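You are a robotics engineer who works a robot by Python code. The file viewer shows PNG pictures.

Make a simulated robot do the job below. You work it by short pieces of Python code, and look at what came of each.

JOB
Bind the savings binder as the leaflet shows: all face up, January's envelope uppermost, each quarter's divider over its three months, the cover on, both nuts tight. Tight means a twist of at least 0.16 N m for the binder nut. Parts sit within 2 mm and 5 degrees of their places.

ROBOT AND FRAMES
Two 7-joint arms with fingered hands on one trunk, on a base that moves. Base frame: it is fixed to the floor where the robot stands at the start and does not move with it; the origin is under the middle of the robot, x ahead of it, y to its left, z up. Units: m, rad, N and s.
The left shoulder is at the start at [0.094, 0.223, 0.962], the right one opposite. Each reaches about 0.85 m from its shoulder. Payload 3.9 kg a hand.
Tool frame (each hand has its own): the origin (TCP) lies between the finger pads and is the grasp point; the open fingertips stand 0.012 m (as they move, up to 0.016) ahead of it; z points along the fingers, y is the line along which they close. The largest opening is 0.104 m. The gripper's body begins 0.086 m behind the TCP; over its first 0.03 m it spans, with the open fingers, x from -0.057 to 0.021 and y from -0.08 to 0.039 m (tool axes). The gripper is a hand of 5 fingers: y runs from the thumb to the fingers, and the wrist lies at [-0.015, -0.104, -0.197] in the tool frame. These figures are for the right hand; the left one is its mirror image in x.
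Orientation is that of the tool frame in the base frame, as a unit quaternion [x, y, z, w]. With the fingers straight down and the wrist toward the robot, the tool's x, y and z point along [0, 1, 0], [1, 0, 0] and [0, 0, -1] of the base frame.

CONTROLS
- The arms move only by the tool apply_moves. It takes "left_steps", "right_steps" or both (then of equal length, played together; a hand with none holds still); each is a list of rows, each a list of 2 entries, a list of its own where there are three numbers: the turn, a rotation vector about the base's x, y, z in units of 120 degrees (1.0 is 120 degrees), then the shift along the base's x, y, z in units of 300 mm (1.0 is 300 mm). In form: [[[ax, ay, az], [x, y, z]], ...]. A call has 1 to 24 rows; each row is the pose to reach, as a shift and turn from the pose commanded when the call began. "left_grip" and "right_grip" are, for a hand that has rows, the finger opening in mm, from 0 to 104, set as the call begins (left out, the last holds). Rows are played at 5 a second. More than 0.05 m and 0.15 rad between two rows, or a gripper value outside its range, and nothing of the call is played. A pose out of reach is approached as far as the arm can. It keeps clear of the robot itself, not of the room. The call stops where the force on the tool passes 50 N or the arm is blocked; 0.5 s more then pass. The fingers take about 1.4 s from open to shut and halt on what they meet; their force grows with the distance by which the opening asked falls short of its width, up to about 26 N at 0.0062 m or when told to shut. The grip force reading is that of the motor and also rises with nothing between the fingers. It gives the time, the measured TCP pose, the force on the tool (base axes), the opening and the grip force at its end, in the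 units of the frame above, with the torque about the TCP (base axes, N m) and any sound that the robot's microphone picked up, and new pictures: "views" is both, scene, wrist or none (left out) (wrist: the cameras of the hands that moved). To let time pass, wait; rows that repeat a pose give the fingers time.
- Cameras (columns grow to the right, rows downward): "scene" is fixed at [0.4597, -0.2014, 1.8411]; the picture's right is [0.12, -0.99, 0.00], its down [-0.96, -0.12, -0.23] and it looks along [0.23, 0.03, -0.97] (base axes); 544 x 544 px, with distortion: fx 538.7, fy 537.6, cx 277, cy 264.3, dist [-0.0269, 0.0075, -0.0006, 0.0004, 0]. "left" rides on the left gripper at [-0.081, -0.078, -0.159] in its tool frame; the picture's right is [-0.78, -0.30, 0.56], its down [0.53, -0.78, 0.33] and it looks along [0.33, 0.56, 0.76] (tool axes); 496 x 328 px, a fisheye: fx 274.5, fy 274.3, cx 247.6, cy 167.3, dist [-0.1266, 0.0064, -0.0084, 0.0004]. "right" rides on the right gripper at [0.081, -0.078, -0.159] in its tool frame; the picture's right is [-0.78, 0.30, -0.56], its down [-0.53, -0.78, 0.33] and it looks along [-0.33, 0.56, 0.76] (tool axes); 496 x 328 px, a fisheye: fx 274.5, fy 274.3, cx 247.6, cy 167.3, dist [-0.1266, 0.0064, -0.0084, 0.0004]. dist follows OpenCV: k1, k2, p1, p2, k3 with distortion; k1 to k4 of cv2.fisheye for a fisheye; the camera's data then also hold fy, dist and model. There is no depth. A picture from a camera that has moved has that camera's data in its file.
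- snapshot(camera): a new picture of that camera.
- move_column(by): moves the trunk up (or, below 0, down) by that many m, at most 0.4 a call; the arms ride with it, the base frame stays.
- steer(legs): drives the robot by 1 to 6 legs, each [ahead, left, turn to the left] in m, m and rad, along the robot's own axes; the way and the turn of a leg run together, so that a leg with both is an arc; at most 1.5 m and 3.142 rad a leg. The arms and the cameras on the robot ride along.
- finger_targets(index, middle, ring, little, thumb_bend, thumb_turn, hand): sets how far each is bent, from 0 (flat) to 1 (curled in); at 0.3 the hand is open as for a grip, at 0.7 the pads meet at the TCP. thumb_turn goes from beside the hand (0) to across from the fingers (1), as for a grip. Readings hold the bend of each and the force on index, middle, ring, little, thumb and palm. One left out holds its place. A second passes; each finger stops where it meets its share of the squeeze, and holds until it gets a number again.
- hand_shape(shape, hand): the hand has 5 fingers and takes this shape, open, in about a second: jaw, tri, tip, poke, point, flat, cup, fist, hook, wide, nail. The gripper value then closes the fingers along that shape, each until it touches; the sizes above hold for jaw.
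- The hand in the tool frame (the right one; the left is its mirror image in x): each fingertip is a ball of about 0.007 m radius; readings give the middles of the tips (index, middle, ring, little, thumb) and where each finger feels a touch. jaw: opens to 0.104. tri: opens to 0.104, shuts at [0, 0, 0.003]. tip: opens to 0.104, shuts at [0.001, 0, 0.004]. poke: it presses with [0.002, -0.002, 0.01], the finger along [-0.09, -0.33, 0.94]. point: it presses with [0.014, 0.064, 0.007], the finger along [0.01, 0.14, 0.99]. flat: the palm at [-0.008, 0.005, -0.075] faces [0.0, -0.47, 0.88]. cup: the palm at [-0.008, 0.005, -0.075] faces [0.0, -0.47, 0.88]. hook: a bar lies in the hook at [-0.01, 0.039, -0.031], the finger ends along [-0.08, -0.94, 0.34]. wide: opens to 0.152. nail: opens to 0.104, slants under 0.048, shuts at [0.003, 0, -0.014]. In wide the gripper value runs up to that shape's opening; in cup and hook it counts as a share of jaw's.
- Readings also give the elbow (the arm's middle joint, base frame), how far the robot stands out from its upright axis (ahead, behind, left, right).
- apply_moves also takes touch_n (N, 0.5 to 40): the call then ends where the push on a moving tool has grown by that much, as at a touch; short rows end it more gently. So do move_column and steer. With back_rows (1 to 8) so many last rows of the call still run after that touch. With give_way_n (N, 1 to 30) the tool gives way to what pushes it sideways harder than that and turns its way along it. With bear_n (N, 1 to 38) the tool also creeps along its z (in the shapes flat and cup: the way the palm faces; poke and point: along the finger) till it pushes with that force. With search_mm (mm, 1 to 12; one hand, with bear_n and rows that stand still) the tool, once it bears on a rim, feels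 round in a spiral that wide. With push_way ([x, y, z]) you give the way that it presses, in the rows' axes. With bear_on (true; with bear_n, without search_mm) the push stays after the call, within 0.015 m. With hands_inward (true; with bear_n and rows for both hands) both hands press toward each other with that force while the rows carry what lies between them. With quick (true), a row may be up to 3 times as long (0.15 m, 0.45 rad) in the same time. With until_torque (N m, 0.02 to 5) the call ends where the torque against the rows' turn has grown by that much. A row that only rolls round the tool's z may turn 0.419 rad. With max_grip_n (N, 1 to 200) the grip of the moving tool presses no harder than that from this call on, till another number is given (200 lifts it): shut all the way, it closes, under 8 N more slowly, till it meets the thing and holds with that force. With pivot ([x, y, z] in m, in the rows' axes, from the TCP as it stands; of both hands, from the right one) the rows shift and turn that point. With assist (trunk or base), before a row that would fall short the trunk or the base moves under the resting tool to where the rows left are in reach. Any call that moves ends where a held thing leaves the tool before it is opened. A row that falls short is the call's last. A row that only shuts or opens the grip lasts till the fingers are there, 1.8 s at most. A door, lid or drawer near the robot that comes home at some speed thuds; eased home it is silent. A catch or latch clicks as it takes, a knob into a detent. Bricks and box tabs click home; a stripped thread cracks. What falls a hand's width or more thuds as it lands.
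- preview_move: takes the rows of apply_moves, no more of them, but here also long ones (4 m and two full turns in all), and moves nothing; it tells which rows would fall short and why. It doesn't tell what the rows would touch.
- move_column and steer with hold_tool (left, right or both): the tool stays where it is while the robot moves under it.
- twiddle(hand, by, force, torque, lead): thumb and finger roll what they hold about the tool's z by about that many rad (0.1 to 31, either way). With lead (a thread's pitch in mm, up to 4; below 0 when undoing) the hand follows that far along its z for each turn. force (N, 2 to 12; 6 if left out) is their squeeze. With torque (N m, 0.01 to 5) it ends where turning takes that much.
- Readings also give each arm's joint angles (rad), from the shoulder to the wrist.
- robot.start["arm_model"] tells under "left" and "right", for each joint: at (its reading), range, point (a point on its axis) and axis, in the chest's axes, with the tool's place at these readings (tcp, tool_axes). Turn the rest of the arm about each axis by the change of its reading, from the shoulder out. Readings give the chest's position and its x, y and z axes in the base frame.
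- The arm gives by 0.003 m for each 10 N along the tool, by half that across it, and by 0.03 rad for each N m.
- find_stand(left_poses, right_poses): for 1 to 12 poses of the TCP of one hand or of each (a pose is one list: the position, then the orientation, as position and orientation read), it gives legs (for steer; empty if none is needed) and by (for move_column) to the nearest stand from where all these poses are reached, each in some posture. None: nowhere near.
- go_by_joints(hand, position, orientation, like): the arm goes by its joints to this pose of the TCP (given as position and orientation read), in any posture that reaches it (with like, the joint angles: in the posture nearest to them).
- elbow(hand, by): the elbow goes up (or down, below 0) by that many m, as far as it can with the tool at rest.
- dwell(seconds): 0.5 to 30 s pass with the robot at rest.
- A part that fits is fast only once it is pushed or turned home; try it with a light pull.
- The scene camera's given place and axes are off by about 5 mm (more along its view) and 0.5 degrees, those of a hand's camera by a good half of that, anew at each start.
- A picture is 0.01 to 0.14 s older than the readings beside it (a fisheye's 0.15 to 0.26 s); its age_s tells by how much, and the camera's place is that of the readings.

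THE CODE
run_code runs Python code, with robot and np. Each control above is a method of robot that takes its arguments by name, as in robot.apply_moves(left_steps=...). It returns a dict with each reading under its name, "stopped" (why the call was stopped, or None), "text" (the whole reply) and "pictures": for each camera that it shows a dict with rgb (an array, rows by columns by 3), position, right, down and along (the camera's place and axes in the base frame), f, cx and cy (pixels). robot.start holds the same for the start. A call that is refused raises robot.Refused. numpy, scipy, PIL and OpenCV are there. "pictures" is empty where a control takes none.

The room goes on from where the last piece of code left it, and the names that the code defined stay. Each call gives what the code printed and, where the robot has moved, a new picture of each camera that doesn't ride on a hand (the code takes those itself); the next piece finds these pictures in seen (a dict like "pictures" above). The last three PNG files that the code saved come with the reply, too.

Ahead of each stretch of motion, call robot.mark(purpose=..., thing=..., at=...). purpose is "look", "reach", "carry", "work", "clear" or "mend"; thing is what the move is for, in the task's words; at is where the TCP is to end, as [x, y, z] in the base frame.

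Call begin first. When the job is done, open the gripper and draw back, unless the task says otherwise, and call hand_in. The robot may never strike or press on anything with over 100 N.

Request:
begin()

```text
The code runs in /workdir/runs/start0.
time_s: 0.0
left_position: [0.6231, 0.0849, 1.1367]
left_orientation: [0.707, 0.707, 0.0, -0.001]
left_force: [0.7, -0.5, -0.1]
left_torque: [0.0, 0.01, -0.03]
left_opening: 0.1038
left_grip_force: 0.1
left_shape: jaw
left_bend: [0.3, 0.3, 0.3, 0.3, 0.3, 0.97]
left_finger forces: [0.0, 0.0, 0.0, 0.0, 0.0, 0.0]
left_fingertips: [[-0.0054, 0.0576, 0.0032], [0.0107, 0.0587, 0.0036], [0.0282, 0.0595, 0.0], [0.0429, 0.057, -0.0195], [0.0, -0.0587, 0.0026]]
left_joint angles: [2.244, 0.094, -0.723, 0.97, 0.813, -2.016, 0.574]
left_elbow: [0.392, 0.2396, 1.0921]
right_position: [0.4412, -0.3359, 1.1496]
right_orientation: [0.707, 0.707, 0.0, 0.0]
right_force: [-0.3, -0.7, -0.1]
right_torque: [0.02, 0.0, 0.02]
right_opening: 0.1036
right_grip_force: 0.0
right_shape: jaw
right_bend: [0.3, 0.3, 0.3, 0.3, 0.3, 0.97]
right_finger forces: [0.0, 0.1, 0.0, 0.0, 0.0, 0.1]
right_fingertips: [[0.0064, 0.0578, 0.0029], [-0.0112, 0.0593, 0.0038], [-0.0278, 0.059, 0.0001], [-0.0425, 0.0573, -0.0184], [0.0002, -0.0596, 0.002]]
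right_joint angles: [2.66, 0.998, -1.246, 1.574, -1.485, 2.014, -2.534]
right_elbow: [0.2255, -0.4869, 1.101]
trunk travel left (down, up): [-0.1, 0.291]
robot x, y, heading: [0.0008, -0.0, -0.002]
stands out: [0.7, 0.446, 0.317, 0.562]
chest position: [0.0587, -0.0012, 0.9723]
chest axes: [[0.9545, 0.0004, -0.2981], [0.0, 1.0, 0.0014], [0.2981, -0.0014, 0.9545]]
at 0 s; pictures: scene
```

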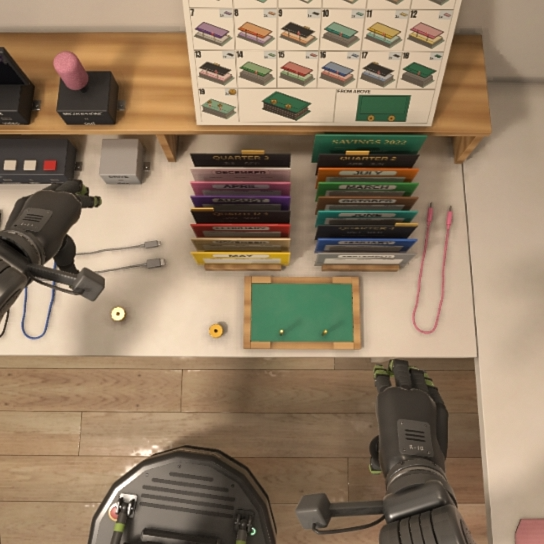

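```python
import numpy as np, cv2
from PIL import Image
print(robot.start.keys())
print(robot.start['arm_model'])
s=robot.snapshot(camera='scene')
print(s.keys()); p=s['pictures']['scene']
print({k:v for k,v in p.items() if k!='rgb'})
im=Image.fromarray(p['rgb'])
im.crop((170,0,480,140)).resize((1550,700),Image.LANCZOS).save('a.png')
im.crop((170,120,480,370)).resize((1395,1125),Image.LANCZOS).save('b.png')
l=robot.snapshot(camera='left')['pictures']['left']; r=robot.snapshot(camera='right')['pictures']['right']
Image.fromarray(np.vstack([l['rgb'],r['rgb']])).resize((992,1312),Image.LANCZOS).save('c.png')
print({k:v for k,v in l.items() if k!='rgb'});print({k:v for k,v in r.items() if k!='rgb'})
```

```text
dict_keys(['stopped', 'text', 'time_s', 'left_position', 'left_orientation', 'left_force', 'left_torque', 'left_opening', 'left_grip_force', 'left_shape', 'left_bend', 'left_finger forces', 'left_fingertips', 'left_joint angles', 'left_elbow', 'right_position', 'right_orientation', 'right_force', 'right_torque', 'right_opening', 'right_grip_force', 'right_shape', 'right_bend', 'right_finger forces', 'right_fingertips', 'right_joint angles', 'right_elbow', 'trunk travel left (down, up)', 'robot x, y, heading', 'stands out', 'chest position', 'chest axes', 'pictures', 'arm_model'])
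{'left': {'at': [2.24397, 0.09372, -0.72222, 0.97058, 0.81245, -2.01516, 0.57456], 'range': [[-1.15192, 2.96706], [-0.40143, 2.56563], [-2.56563, 2.56563], [0.03491, 2.51327], [-2.86234, 2.86234], [-2.00713, 2.00713], [-3.00197, 3.00197]], 'point': [[0.0372, 0.1549, -0.0002], [0.0372, 0.2244, -0.0003], [0.1136, 0.2337, 0.0609], [0.2832, 0.2421, 0.2162], [0.3096, 0.2037, 0.3034], [0.3283, 0.1032, 0.4818], [0.373, 0.1031, 0.4498]], 'axis': [[-0.0004, -1.0, 0.0014], [-0.6257, 0.0013, 0.7801], [-0.7767, -0.094, -0.6228], [0.468, -0.7479, -0.4707], [-0.0908, 0.4891, -0.8675], [-0.3164, -0.8401, -0.4406], [-0.8136, 0.0015, 0.5815]], 'slides': [False, False, False, False, False, False, False], 'tcp': [0.487, 0.0878, 0.325], 'tool_axes': [[0.0005, 1.0, -0.0018], [0.954, 0.0001, 0.2998], [0.2998, -0.0019, -0.954]]}, 'right': {'at': [2.66023, 0.99815, -1.24669, 1.57429, -1.48528, 2.01341, -2.53387], 'range': [[-1.15192, 2.96706], [-0.40143, 2.56563], [-2.56563, 2.56563], [0.03491, 2.51327], [-2.86234, 2.86234], [-2.00713, 2.00713], [-3.00197, 3.00197]], 'point': [[0.0371, -0.1522, 0.0002], [0.037, -0.2217, 0.0003], [0.0615, -0.3042, 0.0477], [0.1203, -0.4865, 0.1753], [0.1334, -0.4532, 0.2674], [0.1505, -0.3468, 0.4425], [0.1953, -0.3469, 0.4106]], 'axis': [[-0.0004, -1.0, 0.0014], [0.8877, -0.001, -0.4605], [0.2491, -0.84, 0.4821], [-0.9648, -0.1719, 0.1991], [0.0835, 0.5176, 0.8515], [-0.3309, 0.8204, -0.4662], [0.8136, -0.0022, -0.5814]], 'slides': [False, False, False, False, False, False, False], 'tcp': [0.3094, -0.3323, 0.2857], 'tool_axes': [[0.0013, 1.0, -0.0021], [0.954, -0.0006, 0.2999], [0.2999, -0.0023, -0.954]]}}
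dict_keys(['stopped', 'text', 'taken', 'pictures'])
{'position': array([ 0.4597, -0.2014,  1.8411]), 'right': array([ 0.1232, -0.9924,  0.    ]), 'down': array([-0.965 , -0.1198, -0.2333]), 'along': array([ 0.2316,  0.0287, -0.9724]), 'f': 538.7, 'cx': 277.0, 'cy': 264.3, 'fy': 537.6, 'dist': array([-0.0269,  0.0075, -0.0006,  0.0004,  0.    ]), 'model': 'radial', 'age_s': 0.087}
{'position': array([0.5442, 0.0037, 1.295 ]), 'right': array([-0.2965, -0.7754, -0.5575]), 'down': array([-0.776 ,  0.5359, -0.3325]), 'along': array([ 0.5566,  0.3341, -0.7606]), 'f': 274.5, 'cx': 247.6, 'cy': 167.3, 'fy': 274.3, 'dist': array([-0.1266,  0.0064, -0.0084,  0.0004]), 'model': 'fisheye', 'age_s': 0.171}
{'position': array([ 0.3642, -0.2544,  1.3122]), 'right': array([ 0.2966, -0.7763,  0.5562]), 'down': array([-0.7766, -0.535 , -0.3326]), 'along': array([ 0.5557, -0.3333, -0.7616]), 'f': 274.5, 'cx': 247.6, 'cy': 167.3, 'fy': 274.3, 'dist': array([-0.1266,  0.0064, -0.0084,  0.0004]), 'model': 'fisheye', 'age_s': 0.194}
at 0 s; pictures: a.png, b.png, c.png
```

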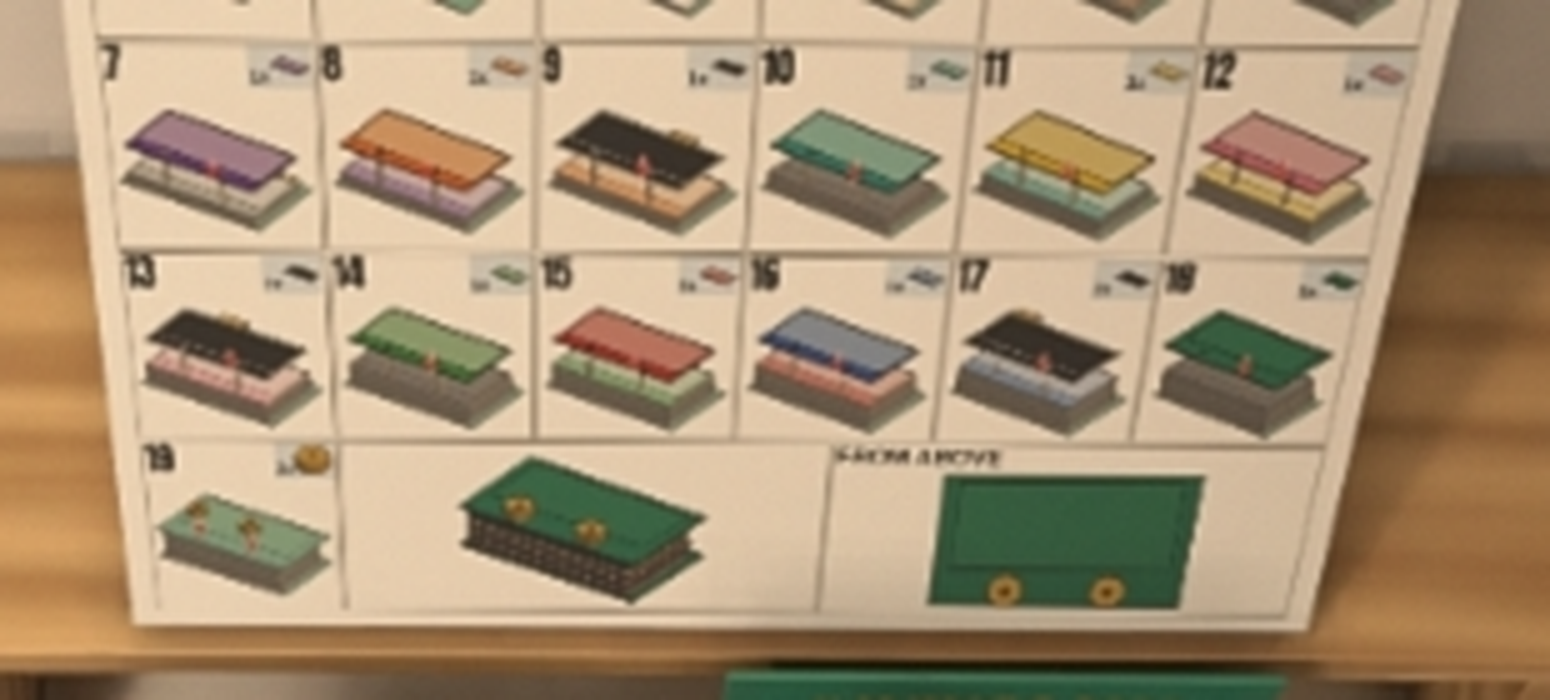

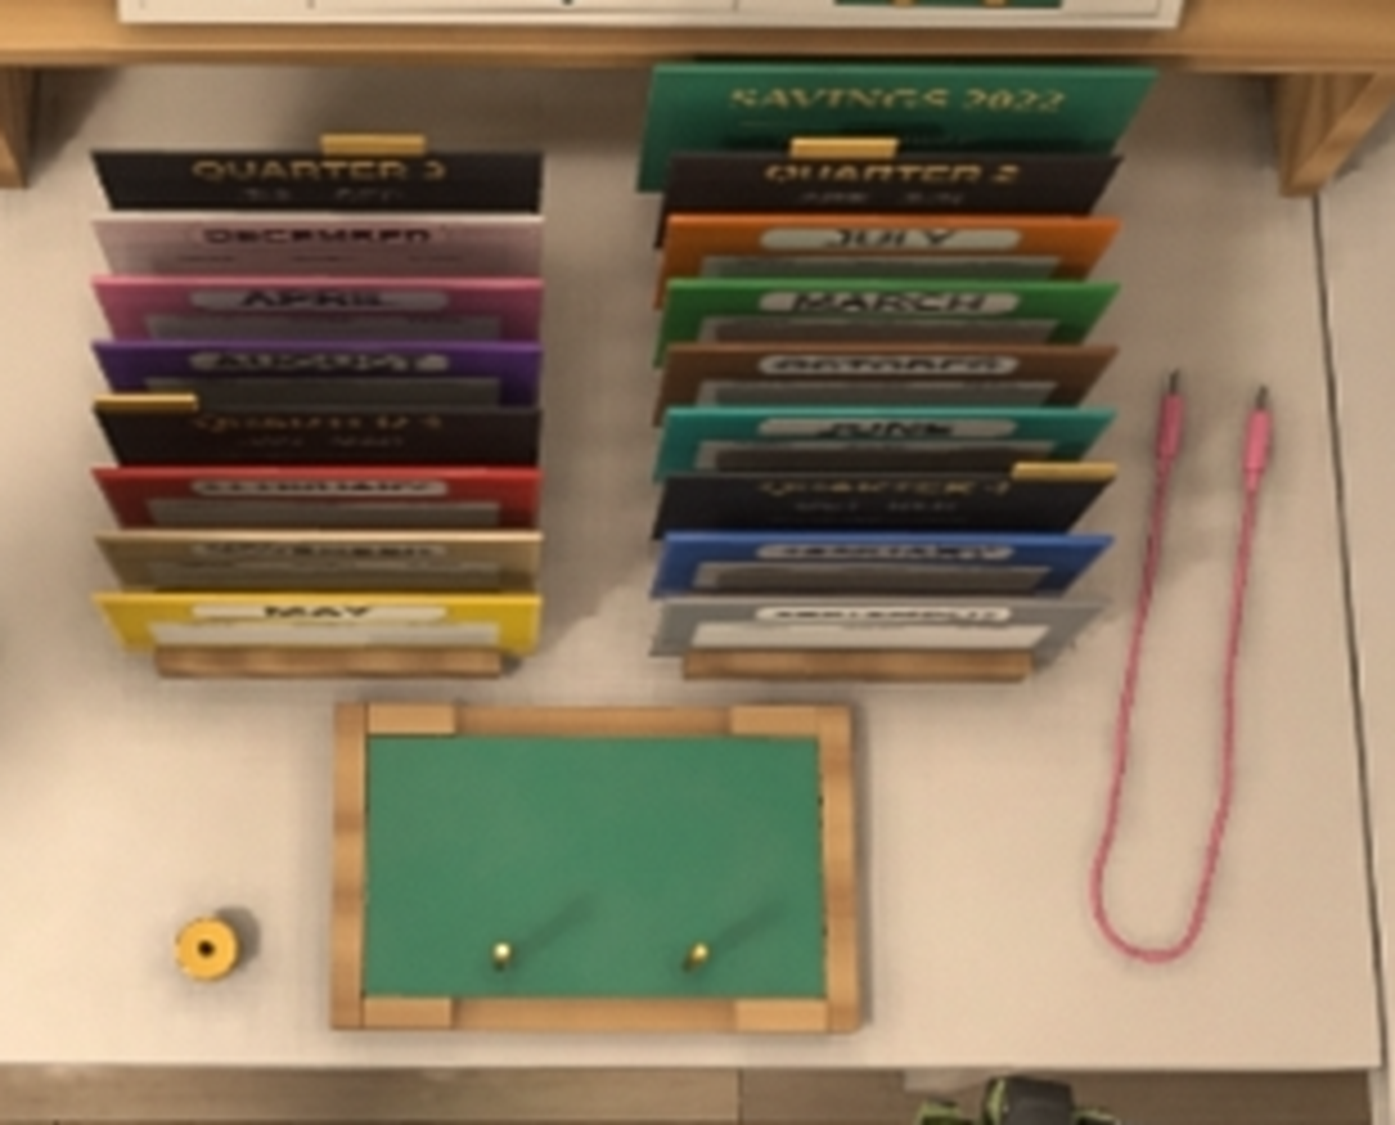

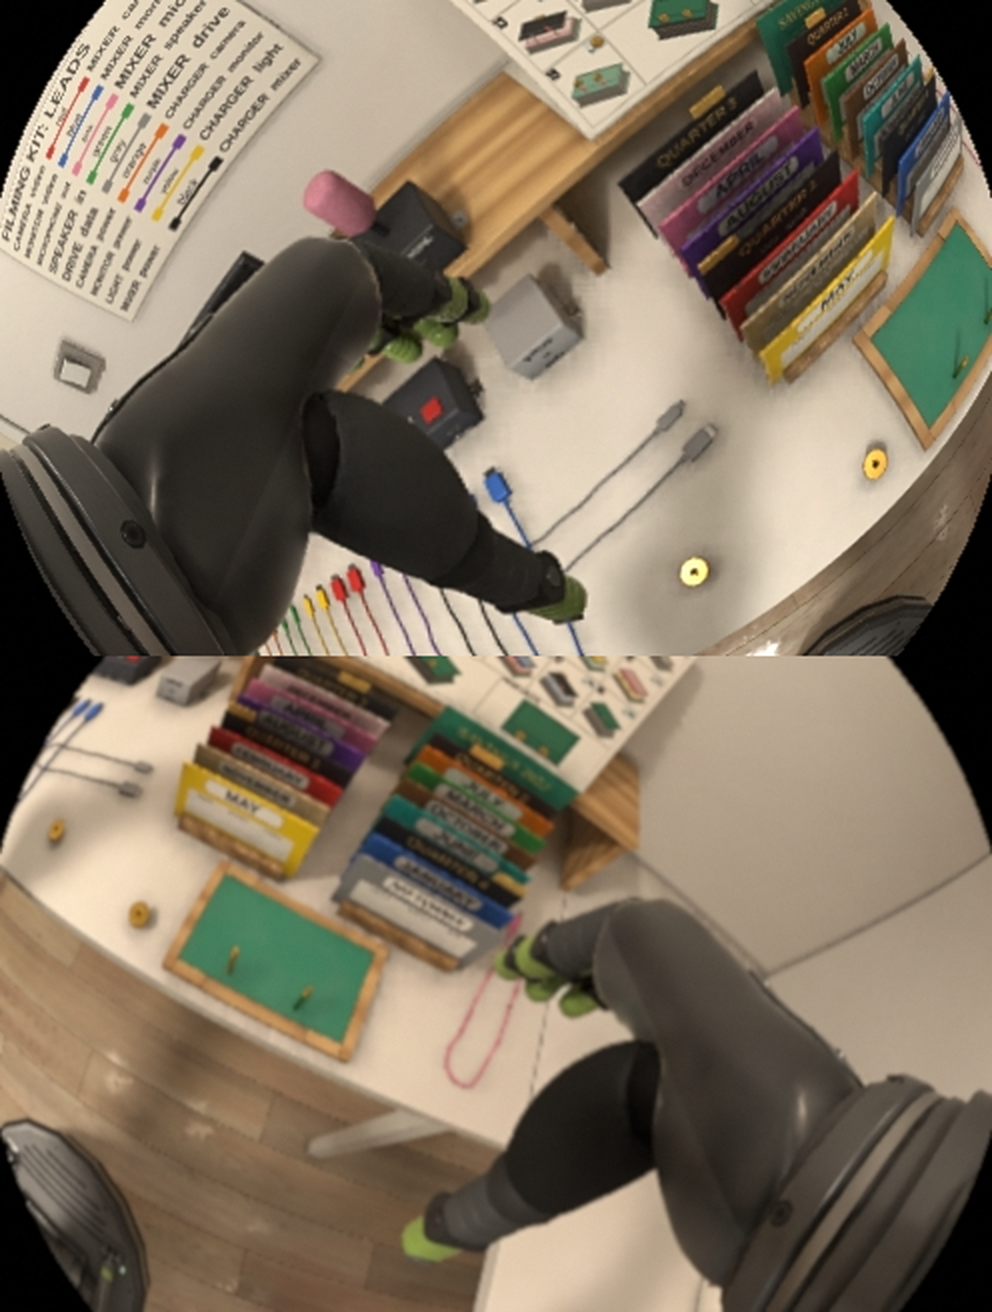

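```python
from scipy.spatial.transform import Rotation as Rot
from scipy.optimize import least_squares
def camR(p): return np.array([p['right'],p['down'],p['along']],float)
def Kmat(p): return np.array([[p['f'],0,p['cx']],[0,p['fy'],p['cy']],[0,0,1.]])
def proj(p,X):
    X=np.atleast_2d(np.array(X,float)); c=(X-p['position'])@camR(p).T
    d=p['dist']
    if p['model']=='fisheye':
        r=np.hypot(c[:,0],c[:,1]); th=np.arctan2(r,c[:,2])
        td=th*(1+d[0]*th**2+d[1]*th**4+d[2]*th**6+d[3]*th**8)
        u=td*c[:,0]/np.maximum(r,1e-12); v=td*c[:,1]/np.maximum(r,1e-12)
    else:
        x=c[:,0]/c[:,2]; y=c[:,1]/c[:,2]; r2=x*x+y*y
        k=1+d[0]*r2+d[1]*r2**2+d[4]*r2**3
        u=x*k+2*d[2]*x*y+d[3]*(r2+2*x*x); v=y*k+d[2]*(r2+2*y*y)+2*d[3]*x*y
    return np.stack([p['f']*u+p['cx'],p['fy']*v+p['cy']],1)
def ray(p,uv):
    uv=np.atleast_2d(np.array(uv,float)); d=p['dist']
    if p['model']=='fisheye':
        u=(uv[:,0]-p['cx'])/p['f']; v=(uv[:,1]-p['cy'])/p['fy']; td=np.hypot(u,v); th=td.copy()
        for _ in range(30):
            f=th*(1+d[0]*th**2+d[1]*th**4+d[2]*th**6+d[3]*th**8)-td
            g=1+3*d[0]*th**2+5*d[1]*th**4+7*d[2]*th**6+9*d[3]*th**8
            th=th-f/g
        c=np.stack([np.sin(th)*u/np.maximum(td,1e-12),np.sin(th)*v/np.maximum(td,1e-12),np.cos(th)],1)
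    else:
        n=cv2.undistortPoints(uv.reshape(-1,1,2),Kmat(p),np.array(d,float)).reshape(-1,2)
        c=np.concatenate([n,np.ones((len(n),1))],1); c/=np.linalg.norm(c,axis=1,keepdims=True)
    return c@camR(p)
def onz(p,uv,z):
    r=ray(p,uv); t=(z-p['position'][2])/r[:,2]; return p['position']+r*t[:,None]
def tri(obs):
    A=np.zeros((3,3));b=np.zeros(3)
    for p,uv in obs:
        r=ray(p,uv)[0]; M=np.eye(3)-np.outer(r,r); A+=M; b+=M@p['position']
    X=np.linalg.solve(A,b); return X,[np.round(proj(p,X)[0]-uv,1) for p,uv in obs]
def avg(cam,n=6):
    ps=[robot.snapshot(camera=cam)['pictures'][cam] for _ in range(n)]
    q=dict(ps[-1]); q['rgb']=np.mean([x['rgb'].astype(float) for x in ps],0).round().astype(np.uint8); return q
from PIL import ImageDraw
def zoom(p,box,s,name,grid=10,pts=None,gamma=1.0):
    a=p['rgb'] if isinstance(p,dict) else p
    if gamma!=1.0: a=(255*(a/255.)**gamma).astype(np.uint8)
    x0,y0,x1,y1=[int(v) for v in box]
    im=Image.fromarray(a).crop((x0,y0,x1,y1)).resize((int((x1-x0)*s),int((y1-y0)*s)),Image.BICUBIC)
    d=ImageDraw.Draw(im)
    if grid:
        for x in range(-(-x0//grid)*grid,x1,grid):
            X=(x-x0+.5)*s; d.line([X,0,X,8],fill=(255,0,0)); d.text((X+2,8),str(x),fill=(255,0,0))
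        for y in range(-(-y0//grid)*grid,y1,grid):
            Y=(y-y0+.5)*s; d.line([0,Y,8,Y],fill=(255,0,0)); d.text((10,Y-5),str(y),fill=(255,0,0))
    if pts is not None:
        for u,v in pts:
            X=(u-x0+.5)*s;Y=(v-y0+.5)*s; d.line([X-4,Y,X+4,Y],fill=(0,255,255));d.line([X,Y-4,X,Y+4],fill=(0,255,255))
    if name: im.save(name)
    return im
S0=avg('scene',12);L0=avg('left',12);R0=avg('right',12)
zoom(S0,(180,120,440,360),5,'a.png')
zoom(L0,(290,0,496,310),5,'b.png')
zoom(R0,(0,0,300,220),5,'c.png')
```

```text
at 0 s; pictures: a.png, b.png, c.png
```

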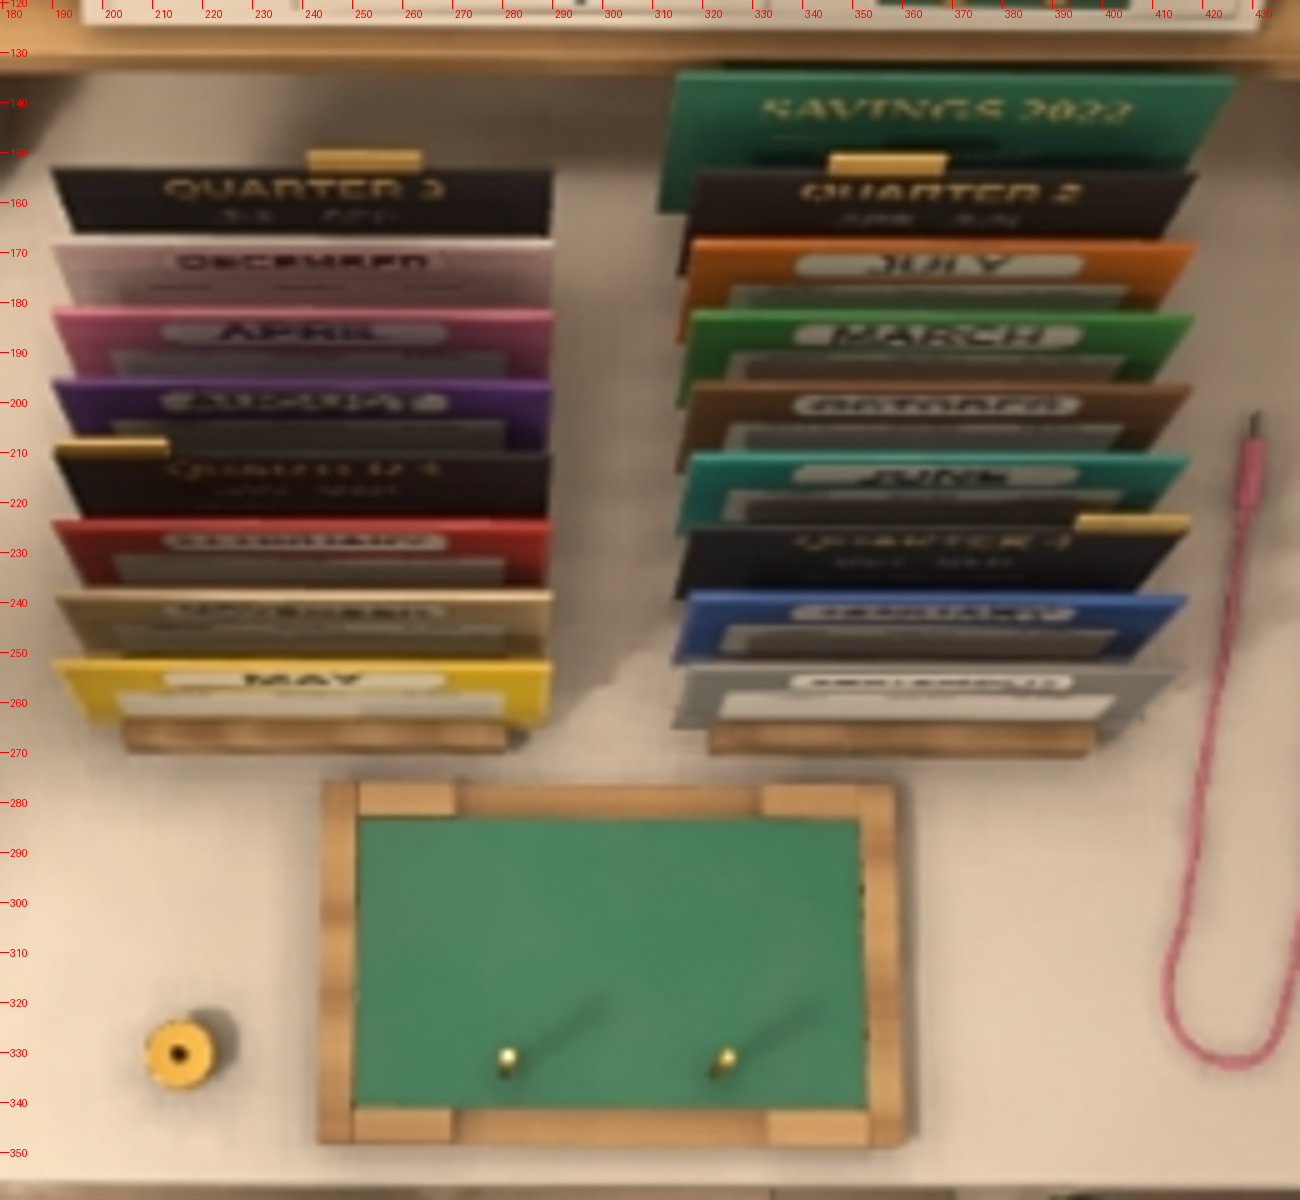

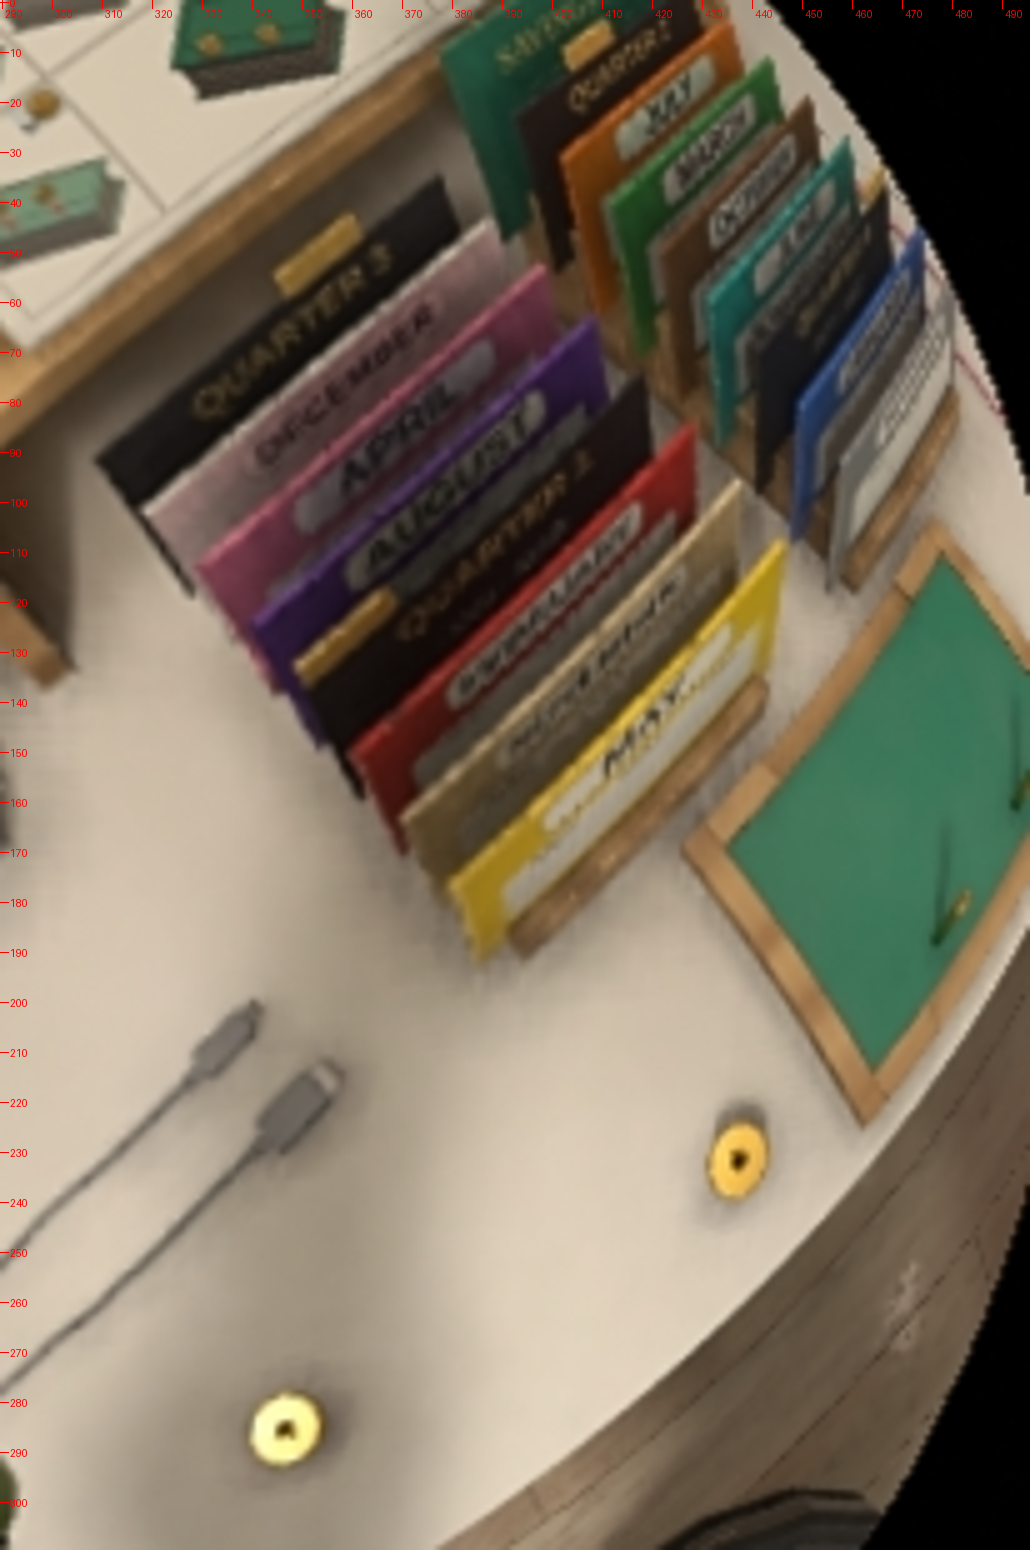

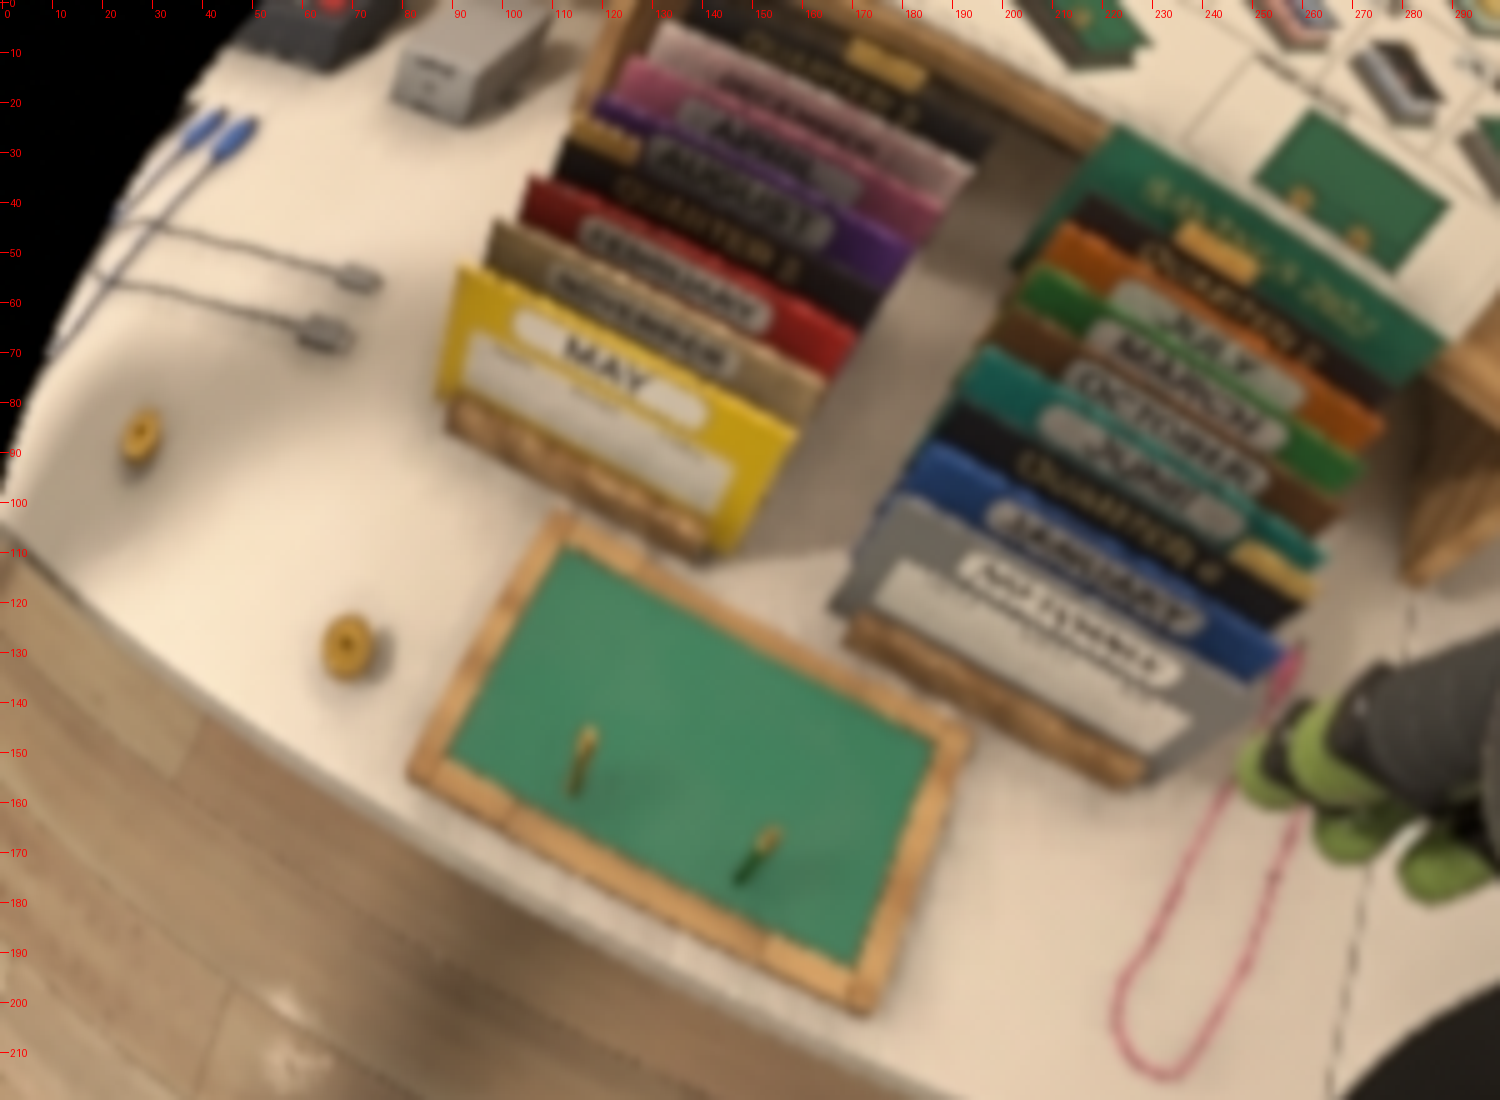

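```python
def z2p(X,Y,x0,y0,s): return (X/s+x0-.5,Y/s+y0-.5)
s_=lambda X,Y:z2p(X,Y,180,120,5); l_=lambda X,Y:z2p(X,Y,290,0,5); r_=lambda X,Y:z2p(X,Y,0,0,5)
O={
'nutA':[(S0,s_(179,1054)),(L0,l_(739,1160)),(R0,r_(346,644))],
'nutB':[(S0,(118,313.5)),(L0,l_(286,1430)),(R0,r_(140,431))],
'green_fl':[(S0,s_(357,816)),(L0,l_(728,850)),(R0,r_(566,543))],
'green_fr':[(S0,s_(860,822)),(L0,l_(943,550)),(R0,r_(937,742))],
'green_nl':[(S0,s_(354,1106)),(L0,l_(873,1075)),(R0,r_(444,753))],
'green_nr':[(S0,s_(868,1109)),(R0,r_(855,968))],
'postL_top':[(S0,s_(508,1056)),(L0,l_(964,897)),(R0,r_(589,733))],
'postL_bot':[(S0,s_(506,1072)),(L0,l_(937,941)),(R0,r_(574,793))],
'postR_top':[(S0,s_(728,1057)),(R0,r_(773,834))],
'postR_bot':[(S0,s_(716,1074)),(L0,l_(1016,806)),(R0,r_(739,882))],
'may_tl':[(S0,s_(53,661)),(L0,l_(449,880)),(R0,r_(459,266))],
'may_tr':[(S0,s_(552,663)),(L0,l_(785,541)),(R0,r_(799,432))],
'may_bl':[(S0,s_(90,724)),(L0,l_(478,964)),(R0,r_(436,396))],
'may_br':[(S0,s_(543,727)),(R0,r_(733,555))],
'dec_tl':[(S0,s_(53,241)),(L0,l_(142,510)),(R0,r_(660,24))],
'dec_tr':[(S0,s_(553,242)),(L0,l_(489,219)),(R0,r_(975,172))],
'q3_tl':[(S0,s_(52,170)),(L0,l_(94,461))],
'q3_tr':[(S0,s_(553,171)),(L0,l_(442,177)),(R0,r_(998,135))],
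'jan_tl':[(S0,s_(690,594)),(L0,l_(797,402)),(R0,r_(927,446))],
'jan_tr':[(S0,s_(1188,597)),(L0,l_(922,229)),(R0,r_(1285,652))],
'jul_tl':[(S0,s_(692,241)),(L0,l_(561,152)),(R0,r_(1062,224))],
'jul_tr':[(S0,s_(1195,245)),(L0,l_(732,20)),(R0,r_(1386,428))],
'cov_tl':[(S0,s_(677,72)),(L0,l_(441,55)),(R0,r_(1117,123))],
'cov_tr':[(S0,s_(1236,77)),(R0,r_(1450,347))],
'sep_bl':[(S0,s_(671,728)),(L0,l_(830,592)),(R0,r_(829,606))],
'tray_nl':[(S0,s_(318,1141)),(L0,l_(866,1127)),(R0,r_(407,773))],
'tray_fl':[(S0,s_(323,781)),(L0,l_(682,848)),(R0,r_(556,511))],
'tray_fr':[(S0,s_(896,786)),(L0,l_(935,517)),(R0,r_(972,737))],
}
P0={}
for k,o in O.items():
    X,e=tri(o);P0[k]=X;print(k,np.round(X,4),e)
```

```text
nutA [ 0.555  -0.0747  0.8193] [array([1.5, 3.1]), array([-1.4, -1.4]), array([-0.3, -1.3])]
nutB [0.5639 0.1178 0.8143] [array([0.8, 3.1]), array([-1.4, -2.5]), array([-0.3, -0.4])]
green_fl [ 0.6555 -0.1297  0.8155] [array([1.9, 3.1]), array([-1.9, -1.3]), array([-0.4, -1. ])]
green_fr [ 0.6772 -0.3213  0.8215] [array([1.1, 2.3]), array([-0.8,  0. ]), array([ 0.5, -1.3])]
green_nl [ 0.5436 -0.1427  0.8205] [array([1.3, 3.1]), array([-1. , -1.8]), array([-0.6, -1.3])]
green_nr [ 0.5738 -0.3367  0.8018] [array([1.1, 0.2]), array([-0.9, -0.6])]
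postL_top [ 0.5645 -0.1977  0.872 ] [array([1.1, 2.8]), array([-0.9, -1.4]), array([-0.3, -1.3])]
postL_bot [ 0.5636 -0.1987  0.8194] [array([1.6, 3.1]), array([-1. , -1.4]), array([-0.7, -1.6])]
postR_top [ 0.5816 -0.2773  0.8497] [array([1., 0.]), array([-0.9, -0.5])]
postR_bot [ 0.5726 -0.2766  0.8205] [array([1.2, 3. ]), array([-0.8, -0.9]), array([-0.1, -1.6])]
may_tl [ 0.685  -0.0178  0.895 ] [array([1.9, 2.3]), array([-2.5, -0.2]), array([ 0.3, -0.6])]
may_tr [ 0.7029 -0.1972  0.9049] [array([1.5, 2.9]), array([-1.9, -1.4]), array([-0.3, -0.7])]
may_bl [ 0.6832 -0.0183  0.8036] [array([1.6, 2.2]), array([-1.9, -1.3]), array([-0.5, -0.4])]
may_br [ 0.7108 -0.1946  0.7951] [array([ 1. , -0.1]), array([-0.8, -0.3])]
dec_tl [8.295e-01 4.000e-04 9.440e-01] [array([0.6, 0.9]), array([-1. ,  0.9]), array([ 0.8, -0.4])]
dec_tr [ 0.8486 -0.1799  0.9482] [array([1.8, 1.4]), array([-1.2,  0.3]), array([ 0. , -0.8])]
q3_tl [0.8537 0.003  0.9524] [array([0.8, 0.6]), array([-1., -0.])]
q3_tr [ 0.8707 -0.1764  0.9572] [array([1.5, 1.8]), array([-1.6,  0.2]), array([ 0.4, -0.5])]
jan_tl [ 0.7336 -0.2439  0.9105] [array([1.8, 2.6]), array([-1.3,  0.8]), array([ 1. , -1.7])]
jan_tr [ 0.7535 -0.4193  0.9114] [array([0.5, 2.9]), array([-1.1, -0.7]), array([ 0.8, -0.7])]
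jul_tl [ 0.8519 -0.229   0.9522] [array([1.8, 2.2]), array([-1.1,  1.3]), array([ 1.3, -1.4])]
jul_tr [ 0.8712 -0.406   0.9534] [array([1.7, 2.6]), array([-1.,  0.]), array([ 0.4, -1.1])]
cov_tl [ 0.9015 -0.2161  0.9815] [array([1.7, 2.1]), array([-1.5,  0.6]), array([ 0.8, -0.8])]
cov_tr [ 0.9326 -0.4116  0.972 ] [array([1.4, 0.3]), array([-0.8, -0.6])]
sep_bl [ 0.7065 -0.2467  0.8149] [array([1.8, 2.6]), array([-1.3, -0.8]), array([-0.4, -1.1])]
tray_nl [ 0.529  -0.1318  0.8161] [array([1.8, 3.3]), array([-1.1, -1.7]), array([-0.8, -1.6])]
tray_fl [ 0.6694 -0.1141  0.8091] [array([1.8, 2.9]), array([-1.9, -1.1]), array([-0.3, -0.9])]
tray_fr [ 0.6933 -0.3347  0.8159] [array([1.1, 2.8]), array([-1. , -0.3]), array([ 0.6, -1.3])]
at 0 s; pictures: none, as the robot has not moved
```

```python
zoom(S0,(0,0,544,544),2.6,'a.png',grid=20)
zoom(L0,(0,0,496,328),3,'b.png',grid=20)
zoom(R0,(0,0,496,328),3,'c.png',grid=20)
```

```text
at 0 s; pictures: a.png, b.png, c.png
```

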